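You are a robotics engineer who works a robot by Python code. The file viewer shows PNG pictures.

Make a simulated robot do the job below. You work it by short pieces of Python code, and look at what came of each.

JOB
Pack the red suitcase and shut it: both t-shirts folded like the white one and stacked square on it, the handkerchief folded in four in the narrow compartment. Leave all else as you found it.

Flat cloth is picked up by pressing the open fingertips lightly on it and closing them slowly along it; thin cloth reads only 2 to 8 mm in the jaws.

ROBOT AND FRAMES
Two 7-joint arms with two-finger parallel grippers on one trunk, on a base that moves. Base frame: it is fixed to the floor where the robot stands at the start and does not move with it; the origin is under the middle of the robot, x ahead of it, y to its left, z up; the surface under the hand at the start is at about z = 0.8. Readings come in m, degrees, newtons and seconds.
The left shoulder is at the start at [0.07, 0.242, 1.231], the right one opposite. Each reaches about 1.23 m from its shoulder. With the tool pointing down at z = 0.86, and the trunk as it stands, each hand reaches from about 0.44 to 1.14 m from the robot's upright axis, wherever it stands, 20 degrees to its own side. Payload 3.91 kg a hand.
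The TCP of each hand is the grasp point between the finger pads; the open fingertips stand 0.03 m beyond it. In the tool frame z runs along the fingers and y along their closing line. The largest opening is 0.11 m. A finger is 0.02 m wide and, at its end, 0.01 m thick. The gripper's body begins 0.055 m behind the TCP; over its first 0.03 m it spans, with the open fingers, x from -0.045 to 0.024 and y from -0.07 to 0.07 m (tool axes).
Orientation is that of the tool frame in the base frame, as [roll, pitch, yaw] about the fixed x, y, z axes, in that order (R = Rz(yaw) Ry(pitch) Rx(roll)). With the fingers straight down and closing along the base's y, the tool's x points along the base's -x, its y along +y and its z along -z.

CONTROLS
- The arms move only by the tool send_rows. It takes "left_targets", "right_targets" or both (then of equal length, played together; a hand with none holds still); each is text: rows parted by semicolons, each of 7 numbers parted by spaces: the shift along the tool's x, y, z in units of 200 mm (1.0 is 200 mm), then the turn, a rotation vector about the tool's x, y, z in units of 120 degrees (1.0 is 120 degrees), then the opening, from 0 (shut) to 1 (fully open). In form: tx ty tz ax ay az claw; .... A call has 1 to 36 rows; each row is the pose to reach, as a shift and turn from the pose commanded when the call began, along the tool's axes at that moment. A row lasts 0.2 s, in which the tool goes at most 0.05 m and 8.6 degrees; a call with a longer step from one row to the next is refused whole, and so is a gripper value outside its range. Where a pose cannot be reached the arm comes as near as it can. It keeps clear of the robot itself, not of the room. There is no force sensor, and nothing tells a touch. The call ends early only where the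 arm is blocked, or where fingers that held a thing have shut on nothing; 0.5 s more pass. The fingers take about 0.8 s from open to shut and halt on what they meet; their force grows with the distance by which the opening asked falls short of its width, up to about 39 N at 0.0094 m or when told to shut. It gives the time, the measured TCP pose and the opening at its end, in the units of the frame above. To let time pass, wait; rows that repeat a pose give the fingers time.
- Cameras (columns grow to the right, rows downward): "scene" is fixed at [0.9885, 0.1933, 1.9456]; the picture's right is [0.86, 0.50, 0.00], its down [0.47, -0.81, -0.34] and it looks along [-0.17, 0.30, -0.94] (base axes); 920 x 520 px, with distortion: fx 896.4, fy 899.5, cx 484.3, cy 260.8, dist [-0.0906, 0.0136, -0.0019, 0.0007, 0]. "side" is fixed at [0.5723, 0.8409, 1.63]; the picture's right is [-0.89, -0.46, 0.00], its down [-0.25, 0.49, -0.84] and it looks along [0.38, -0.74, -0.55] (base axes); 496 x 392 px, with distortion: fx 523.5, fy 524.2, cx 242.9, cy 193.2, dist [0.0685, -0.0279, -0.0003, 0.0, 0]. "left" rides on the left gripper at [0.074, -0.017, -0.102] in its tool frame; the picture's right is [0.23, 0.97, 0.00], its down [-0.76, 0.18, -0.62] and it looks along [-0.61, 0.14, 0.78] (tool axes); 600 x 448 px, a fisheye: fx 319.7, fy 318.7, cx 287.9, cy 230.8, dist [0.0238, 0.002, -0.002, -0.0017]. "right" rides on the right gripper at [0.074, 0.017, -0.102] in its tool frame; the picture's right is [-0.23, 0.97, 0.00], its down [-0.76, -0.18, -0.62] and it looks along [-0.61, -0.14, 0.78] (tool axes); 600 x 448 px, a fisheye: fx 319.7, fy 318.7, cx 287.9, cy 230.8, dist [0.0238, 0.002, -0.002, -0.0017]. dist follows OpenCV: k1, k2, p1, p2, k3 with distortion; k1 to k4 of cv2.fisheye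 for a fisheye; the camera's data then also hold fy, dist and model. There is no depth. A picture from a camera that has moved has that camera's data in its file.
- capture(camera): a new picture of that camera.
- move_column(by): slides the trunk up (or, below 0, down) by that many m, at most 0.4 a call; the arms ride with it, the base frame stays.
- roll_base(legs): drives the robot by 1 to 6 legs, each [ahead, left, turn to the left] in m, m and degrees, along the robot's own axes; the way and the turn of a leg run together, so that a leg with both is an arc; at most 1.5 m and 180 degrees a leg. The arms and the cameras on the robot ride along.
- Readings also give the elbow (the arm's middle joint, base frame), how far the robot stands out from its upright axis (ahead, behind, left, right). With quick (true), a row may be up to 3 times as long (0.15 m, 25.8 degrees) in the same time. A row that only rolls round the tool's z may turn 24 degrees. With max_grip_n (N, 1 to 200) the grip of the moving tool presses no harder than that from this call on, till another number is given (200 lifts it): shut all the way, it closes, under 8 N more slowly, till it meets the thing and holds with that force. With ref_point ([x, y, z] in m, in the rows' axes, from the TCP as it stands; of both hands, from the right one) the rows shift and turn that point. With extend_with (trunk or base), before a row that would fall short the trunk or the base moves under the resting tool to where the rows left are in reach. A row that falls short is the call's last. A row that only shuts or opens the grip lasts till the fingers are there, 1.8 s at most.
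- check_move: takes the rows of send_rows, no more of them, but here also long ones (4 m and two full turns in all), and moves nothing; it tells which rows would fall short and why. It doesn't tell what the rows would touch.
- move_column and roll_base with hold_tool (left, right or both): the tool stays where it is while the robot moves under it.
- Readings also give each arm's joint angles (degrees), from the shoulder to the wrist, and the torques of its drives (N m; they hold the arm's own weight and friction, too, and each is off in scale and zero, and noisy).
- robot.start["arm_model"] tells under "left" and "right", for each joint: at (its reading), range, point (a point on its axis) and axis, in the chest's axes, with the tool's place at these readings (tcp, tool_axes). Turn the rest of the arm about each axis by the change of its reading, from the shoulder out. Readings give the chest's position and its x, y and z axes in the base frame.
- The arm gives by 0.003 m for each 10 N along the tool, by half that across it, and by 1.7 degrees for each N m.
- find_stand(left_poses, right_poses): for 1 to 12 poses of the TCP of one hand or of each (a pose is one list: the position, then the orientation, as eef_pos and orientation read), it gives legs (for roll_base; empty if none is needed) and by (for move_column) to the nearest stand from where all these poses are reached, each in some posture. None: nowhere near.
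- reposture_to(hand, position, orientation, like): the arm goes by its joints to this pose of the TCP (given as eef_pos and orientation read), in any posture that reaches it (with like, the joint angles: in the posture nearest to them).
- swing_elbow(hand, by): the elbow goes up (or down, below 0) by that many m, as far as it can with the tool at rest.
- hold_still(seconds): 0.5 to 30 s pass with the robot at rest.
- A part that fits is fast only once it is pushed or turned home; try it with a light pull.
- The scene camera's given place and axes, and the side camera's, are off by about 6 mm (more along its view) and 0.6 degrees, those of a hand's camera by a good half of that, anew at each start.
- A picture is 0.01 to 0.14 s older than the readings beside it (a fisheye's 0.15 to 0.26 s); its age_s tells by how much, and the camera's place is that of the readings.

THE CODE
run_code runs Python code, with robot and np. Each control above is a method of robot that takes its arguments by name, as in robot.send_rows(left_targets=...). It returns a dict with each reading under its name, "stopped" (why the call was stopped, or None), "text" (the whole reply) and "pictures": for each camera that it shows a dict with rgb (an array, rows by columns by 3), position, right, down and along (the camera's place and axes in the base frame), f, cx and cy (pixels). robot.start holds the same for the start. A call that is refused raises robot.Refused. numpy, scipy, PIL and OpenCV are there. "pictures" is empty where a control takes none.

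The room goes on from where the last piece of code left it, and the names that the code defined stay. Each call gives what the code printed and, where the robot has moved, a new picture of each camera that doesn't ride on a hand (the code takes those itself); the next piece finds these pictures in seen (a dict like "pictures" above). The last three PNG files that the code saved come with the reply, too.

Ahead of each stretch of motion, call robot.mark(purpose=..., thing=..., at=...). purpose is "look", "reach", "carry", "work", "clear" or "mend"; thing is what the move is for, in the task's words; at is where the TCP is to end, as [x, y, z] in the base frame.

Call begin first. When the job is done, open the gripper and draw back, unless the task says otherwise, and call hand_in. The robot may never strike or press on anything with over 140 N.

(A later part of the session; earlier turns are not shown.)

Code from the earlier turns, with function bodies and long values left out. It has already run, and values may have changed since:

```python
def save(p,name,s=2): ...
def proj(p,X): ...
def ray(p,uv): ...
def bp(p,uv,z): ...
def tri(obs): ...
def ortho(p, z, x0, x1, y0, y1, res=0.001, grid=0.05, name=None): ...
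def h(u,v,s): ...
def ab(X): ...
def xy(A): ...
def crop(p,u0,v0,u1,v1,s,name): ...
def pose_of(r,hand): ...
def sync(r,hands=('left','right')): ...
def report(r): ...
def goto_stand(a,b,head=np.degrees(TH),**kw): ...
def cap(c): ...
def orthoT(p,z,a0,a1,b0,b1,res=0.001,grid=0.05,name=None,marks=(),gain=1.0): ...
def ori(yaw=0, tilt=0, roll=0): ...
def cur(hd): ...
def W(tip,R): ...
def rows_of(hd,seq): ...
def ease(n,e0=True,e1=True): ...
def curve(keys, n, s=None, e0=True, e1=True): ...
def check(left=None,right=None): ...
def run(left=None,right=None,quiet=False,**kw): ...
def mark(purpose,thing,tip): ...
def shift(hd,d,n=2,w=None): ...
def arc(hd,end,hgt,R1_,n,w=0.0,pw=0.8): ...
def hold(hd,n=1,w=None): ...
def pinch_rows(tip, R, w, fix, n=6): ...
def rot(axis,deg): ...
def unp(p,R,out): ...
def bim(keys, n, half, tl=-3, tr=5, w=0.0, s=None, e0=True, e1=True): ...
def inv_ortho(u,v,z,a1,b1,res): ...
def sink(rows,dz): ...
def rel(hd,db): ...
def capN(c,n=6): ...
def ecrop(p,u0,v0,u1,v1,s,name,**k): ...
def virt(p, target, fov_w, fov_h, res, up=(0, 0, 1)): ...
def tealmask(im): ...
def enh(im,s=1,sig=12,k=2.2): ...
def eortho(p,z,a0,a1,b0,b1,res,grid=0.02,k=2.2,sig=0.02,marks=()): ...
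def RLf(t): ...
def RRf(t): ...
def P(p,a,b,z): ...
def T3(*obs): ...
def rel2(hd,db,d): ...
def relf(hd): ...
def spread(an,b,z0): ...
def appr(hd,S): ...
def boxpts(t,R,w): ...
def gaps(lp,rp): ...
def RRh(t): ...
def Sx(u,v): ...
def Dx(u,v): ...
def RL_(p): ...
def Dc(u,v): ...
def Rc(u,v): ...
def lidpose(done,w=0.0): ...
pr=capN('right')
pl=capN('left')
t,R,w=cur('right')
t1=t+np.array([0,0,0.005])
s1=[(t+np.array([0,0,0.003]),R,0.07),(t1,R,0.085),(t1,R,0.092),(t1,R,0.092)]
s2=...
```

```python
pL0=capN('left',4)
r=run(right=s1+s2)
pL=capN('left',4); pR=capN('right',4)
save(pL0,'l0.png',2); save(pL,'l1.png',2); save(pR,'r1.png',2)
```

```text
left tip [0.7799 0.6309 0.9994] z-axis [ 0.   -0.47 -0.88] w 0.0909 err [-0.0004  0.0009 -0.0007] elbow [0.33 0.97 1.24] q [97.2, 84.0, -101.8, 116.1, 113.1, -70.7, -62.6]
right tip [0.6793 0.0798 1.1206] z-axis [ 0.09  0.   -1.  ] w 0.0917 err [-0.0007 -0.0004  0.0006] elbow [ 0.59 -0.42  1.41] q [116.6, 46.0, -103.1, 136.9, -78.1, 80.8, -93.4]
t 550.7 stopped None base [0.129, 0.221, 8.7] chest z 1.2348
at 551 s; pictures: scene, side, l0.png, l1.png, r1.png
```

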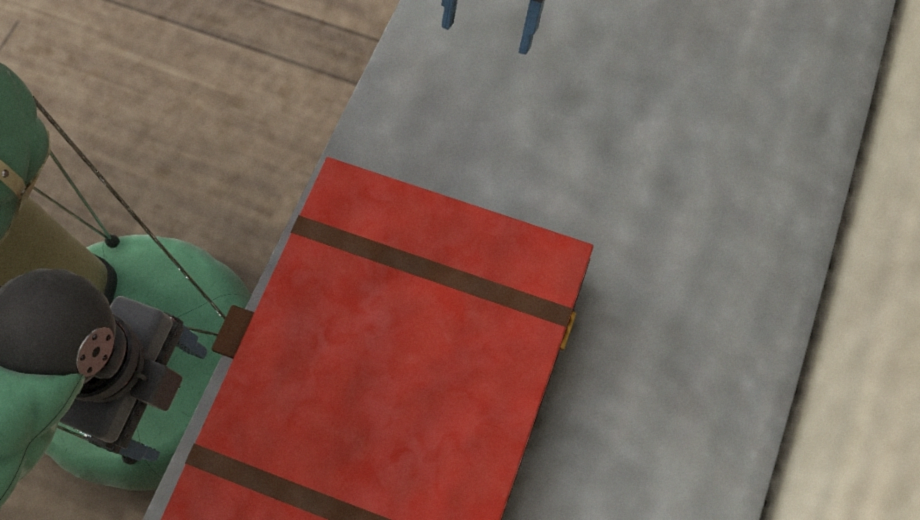

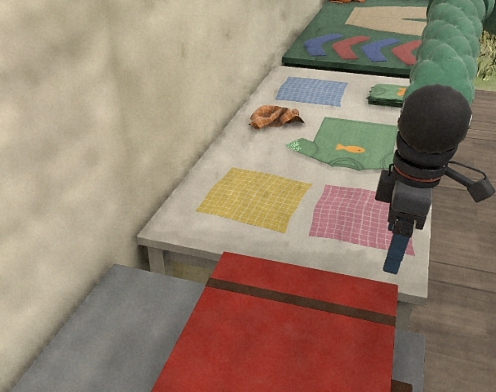

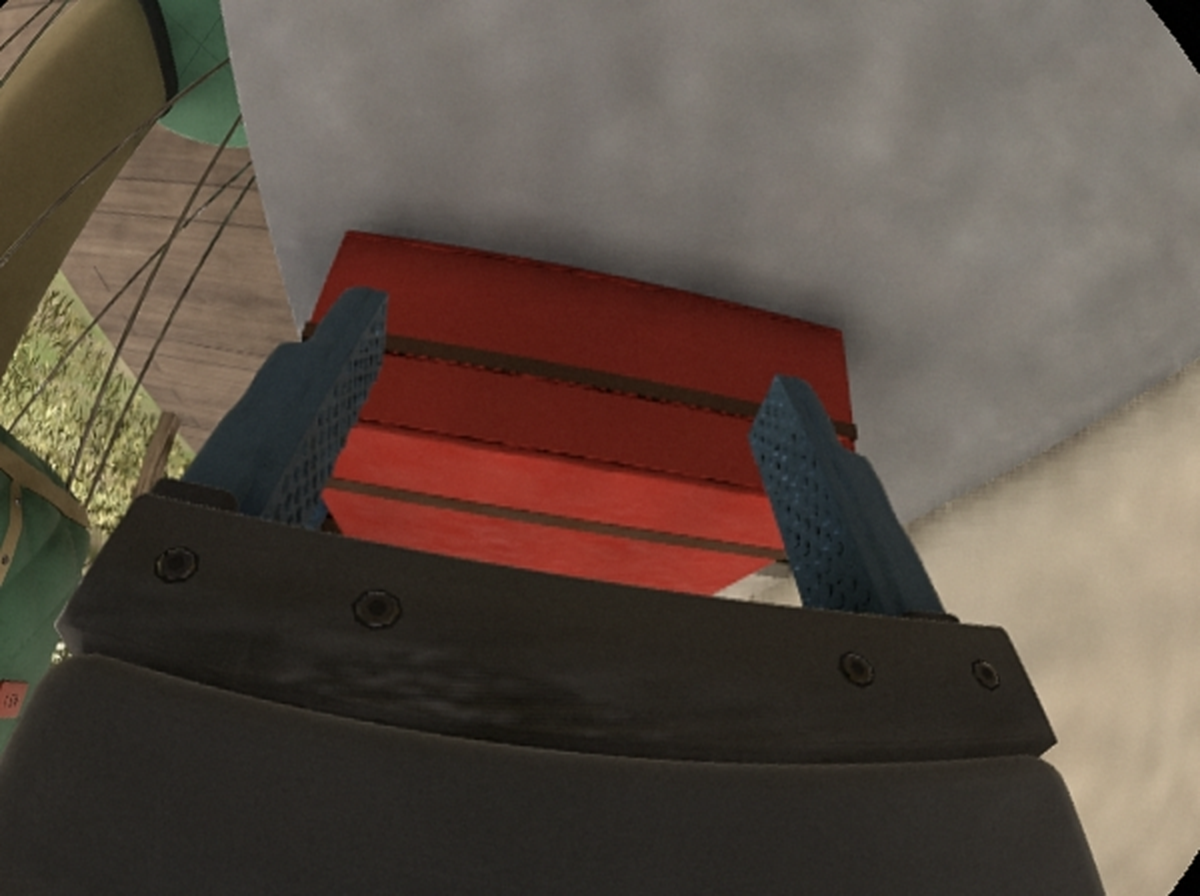

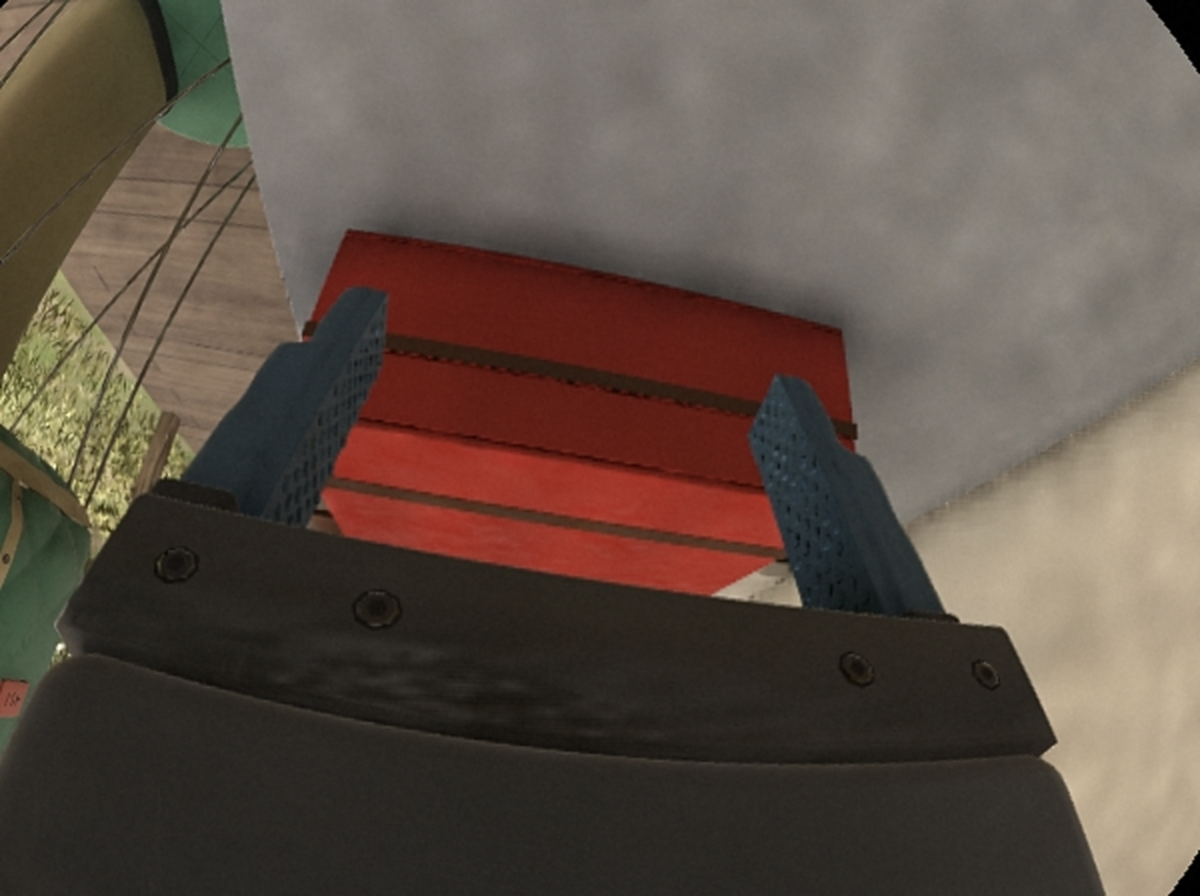

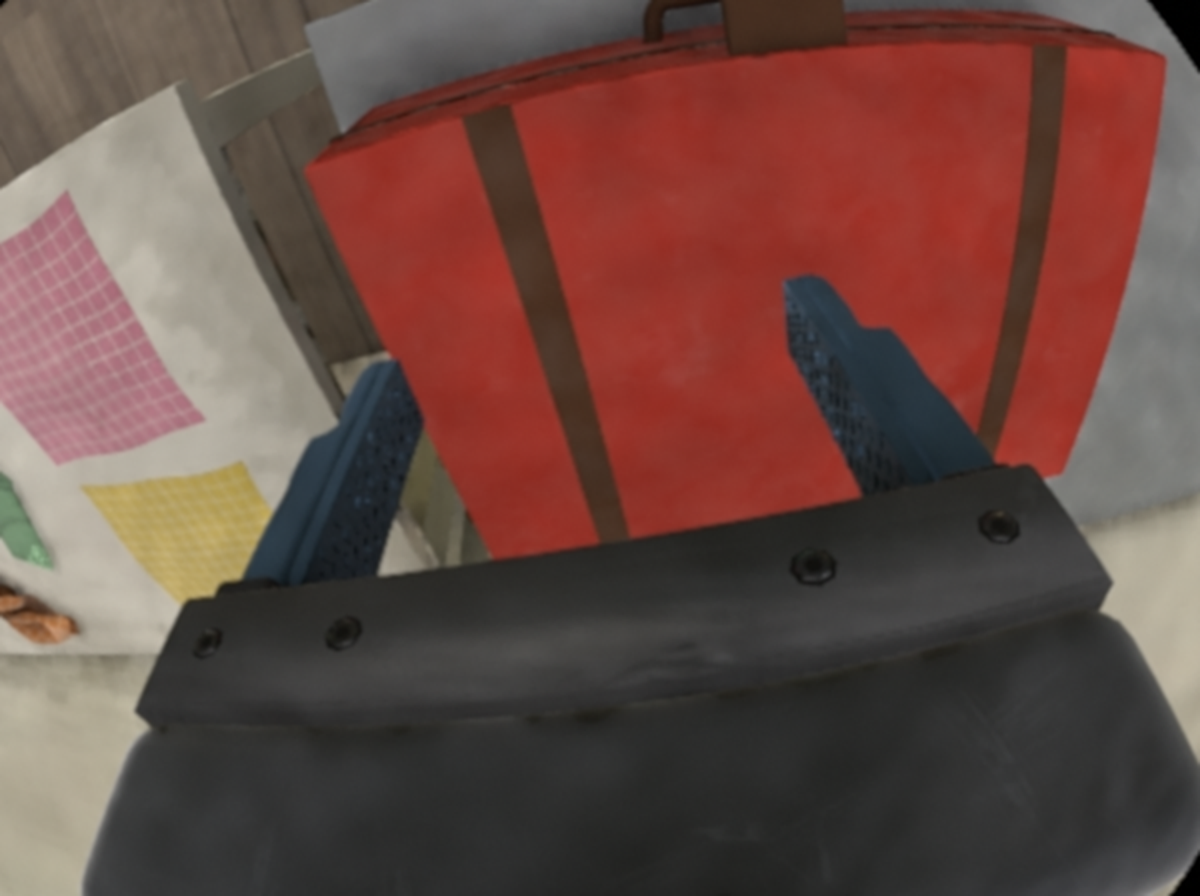

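Request:
hand_in()

```text
Handed in.
```

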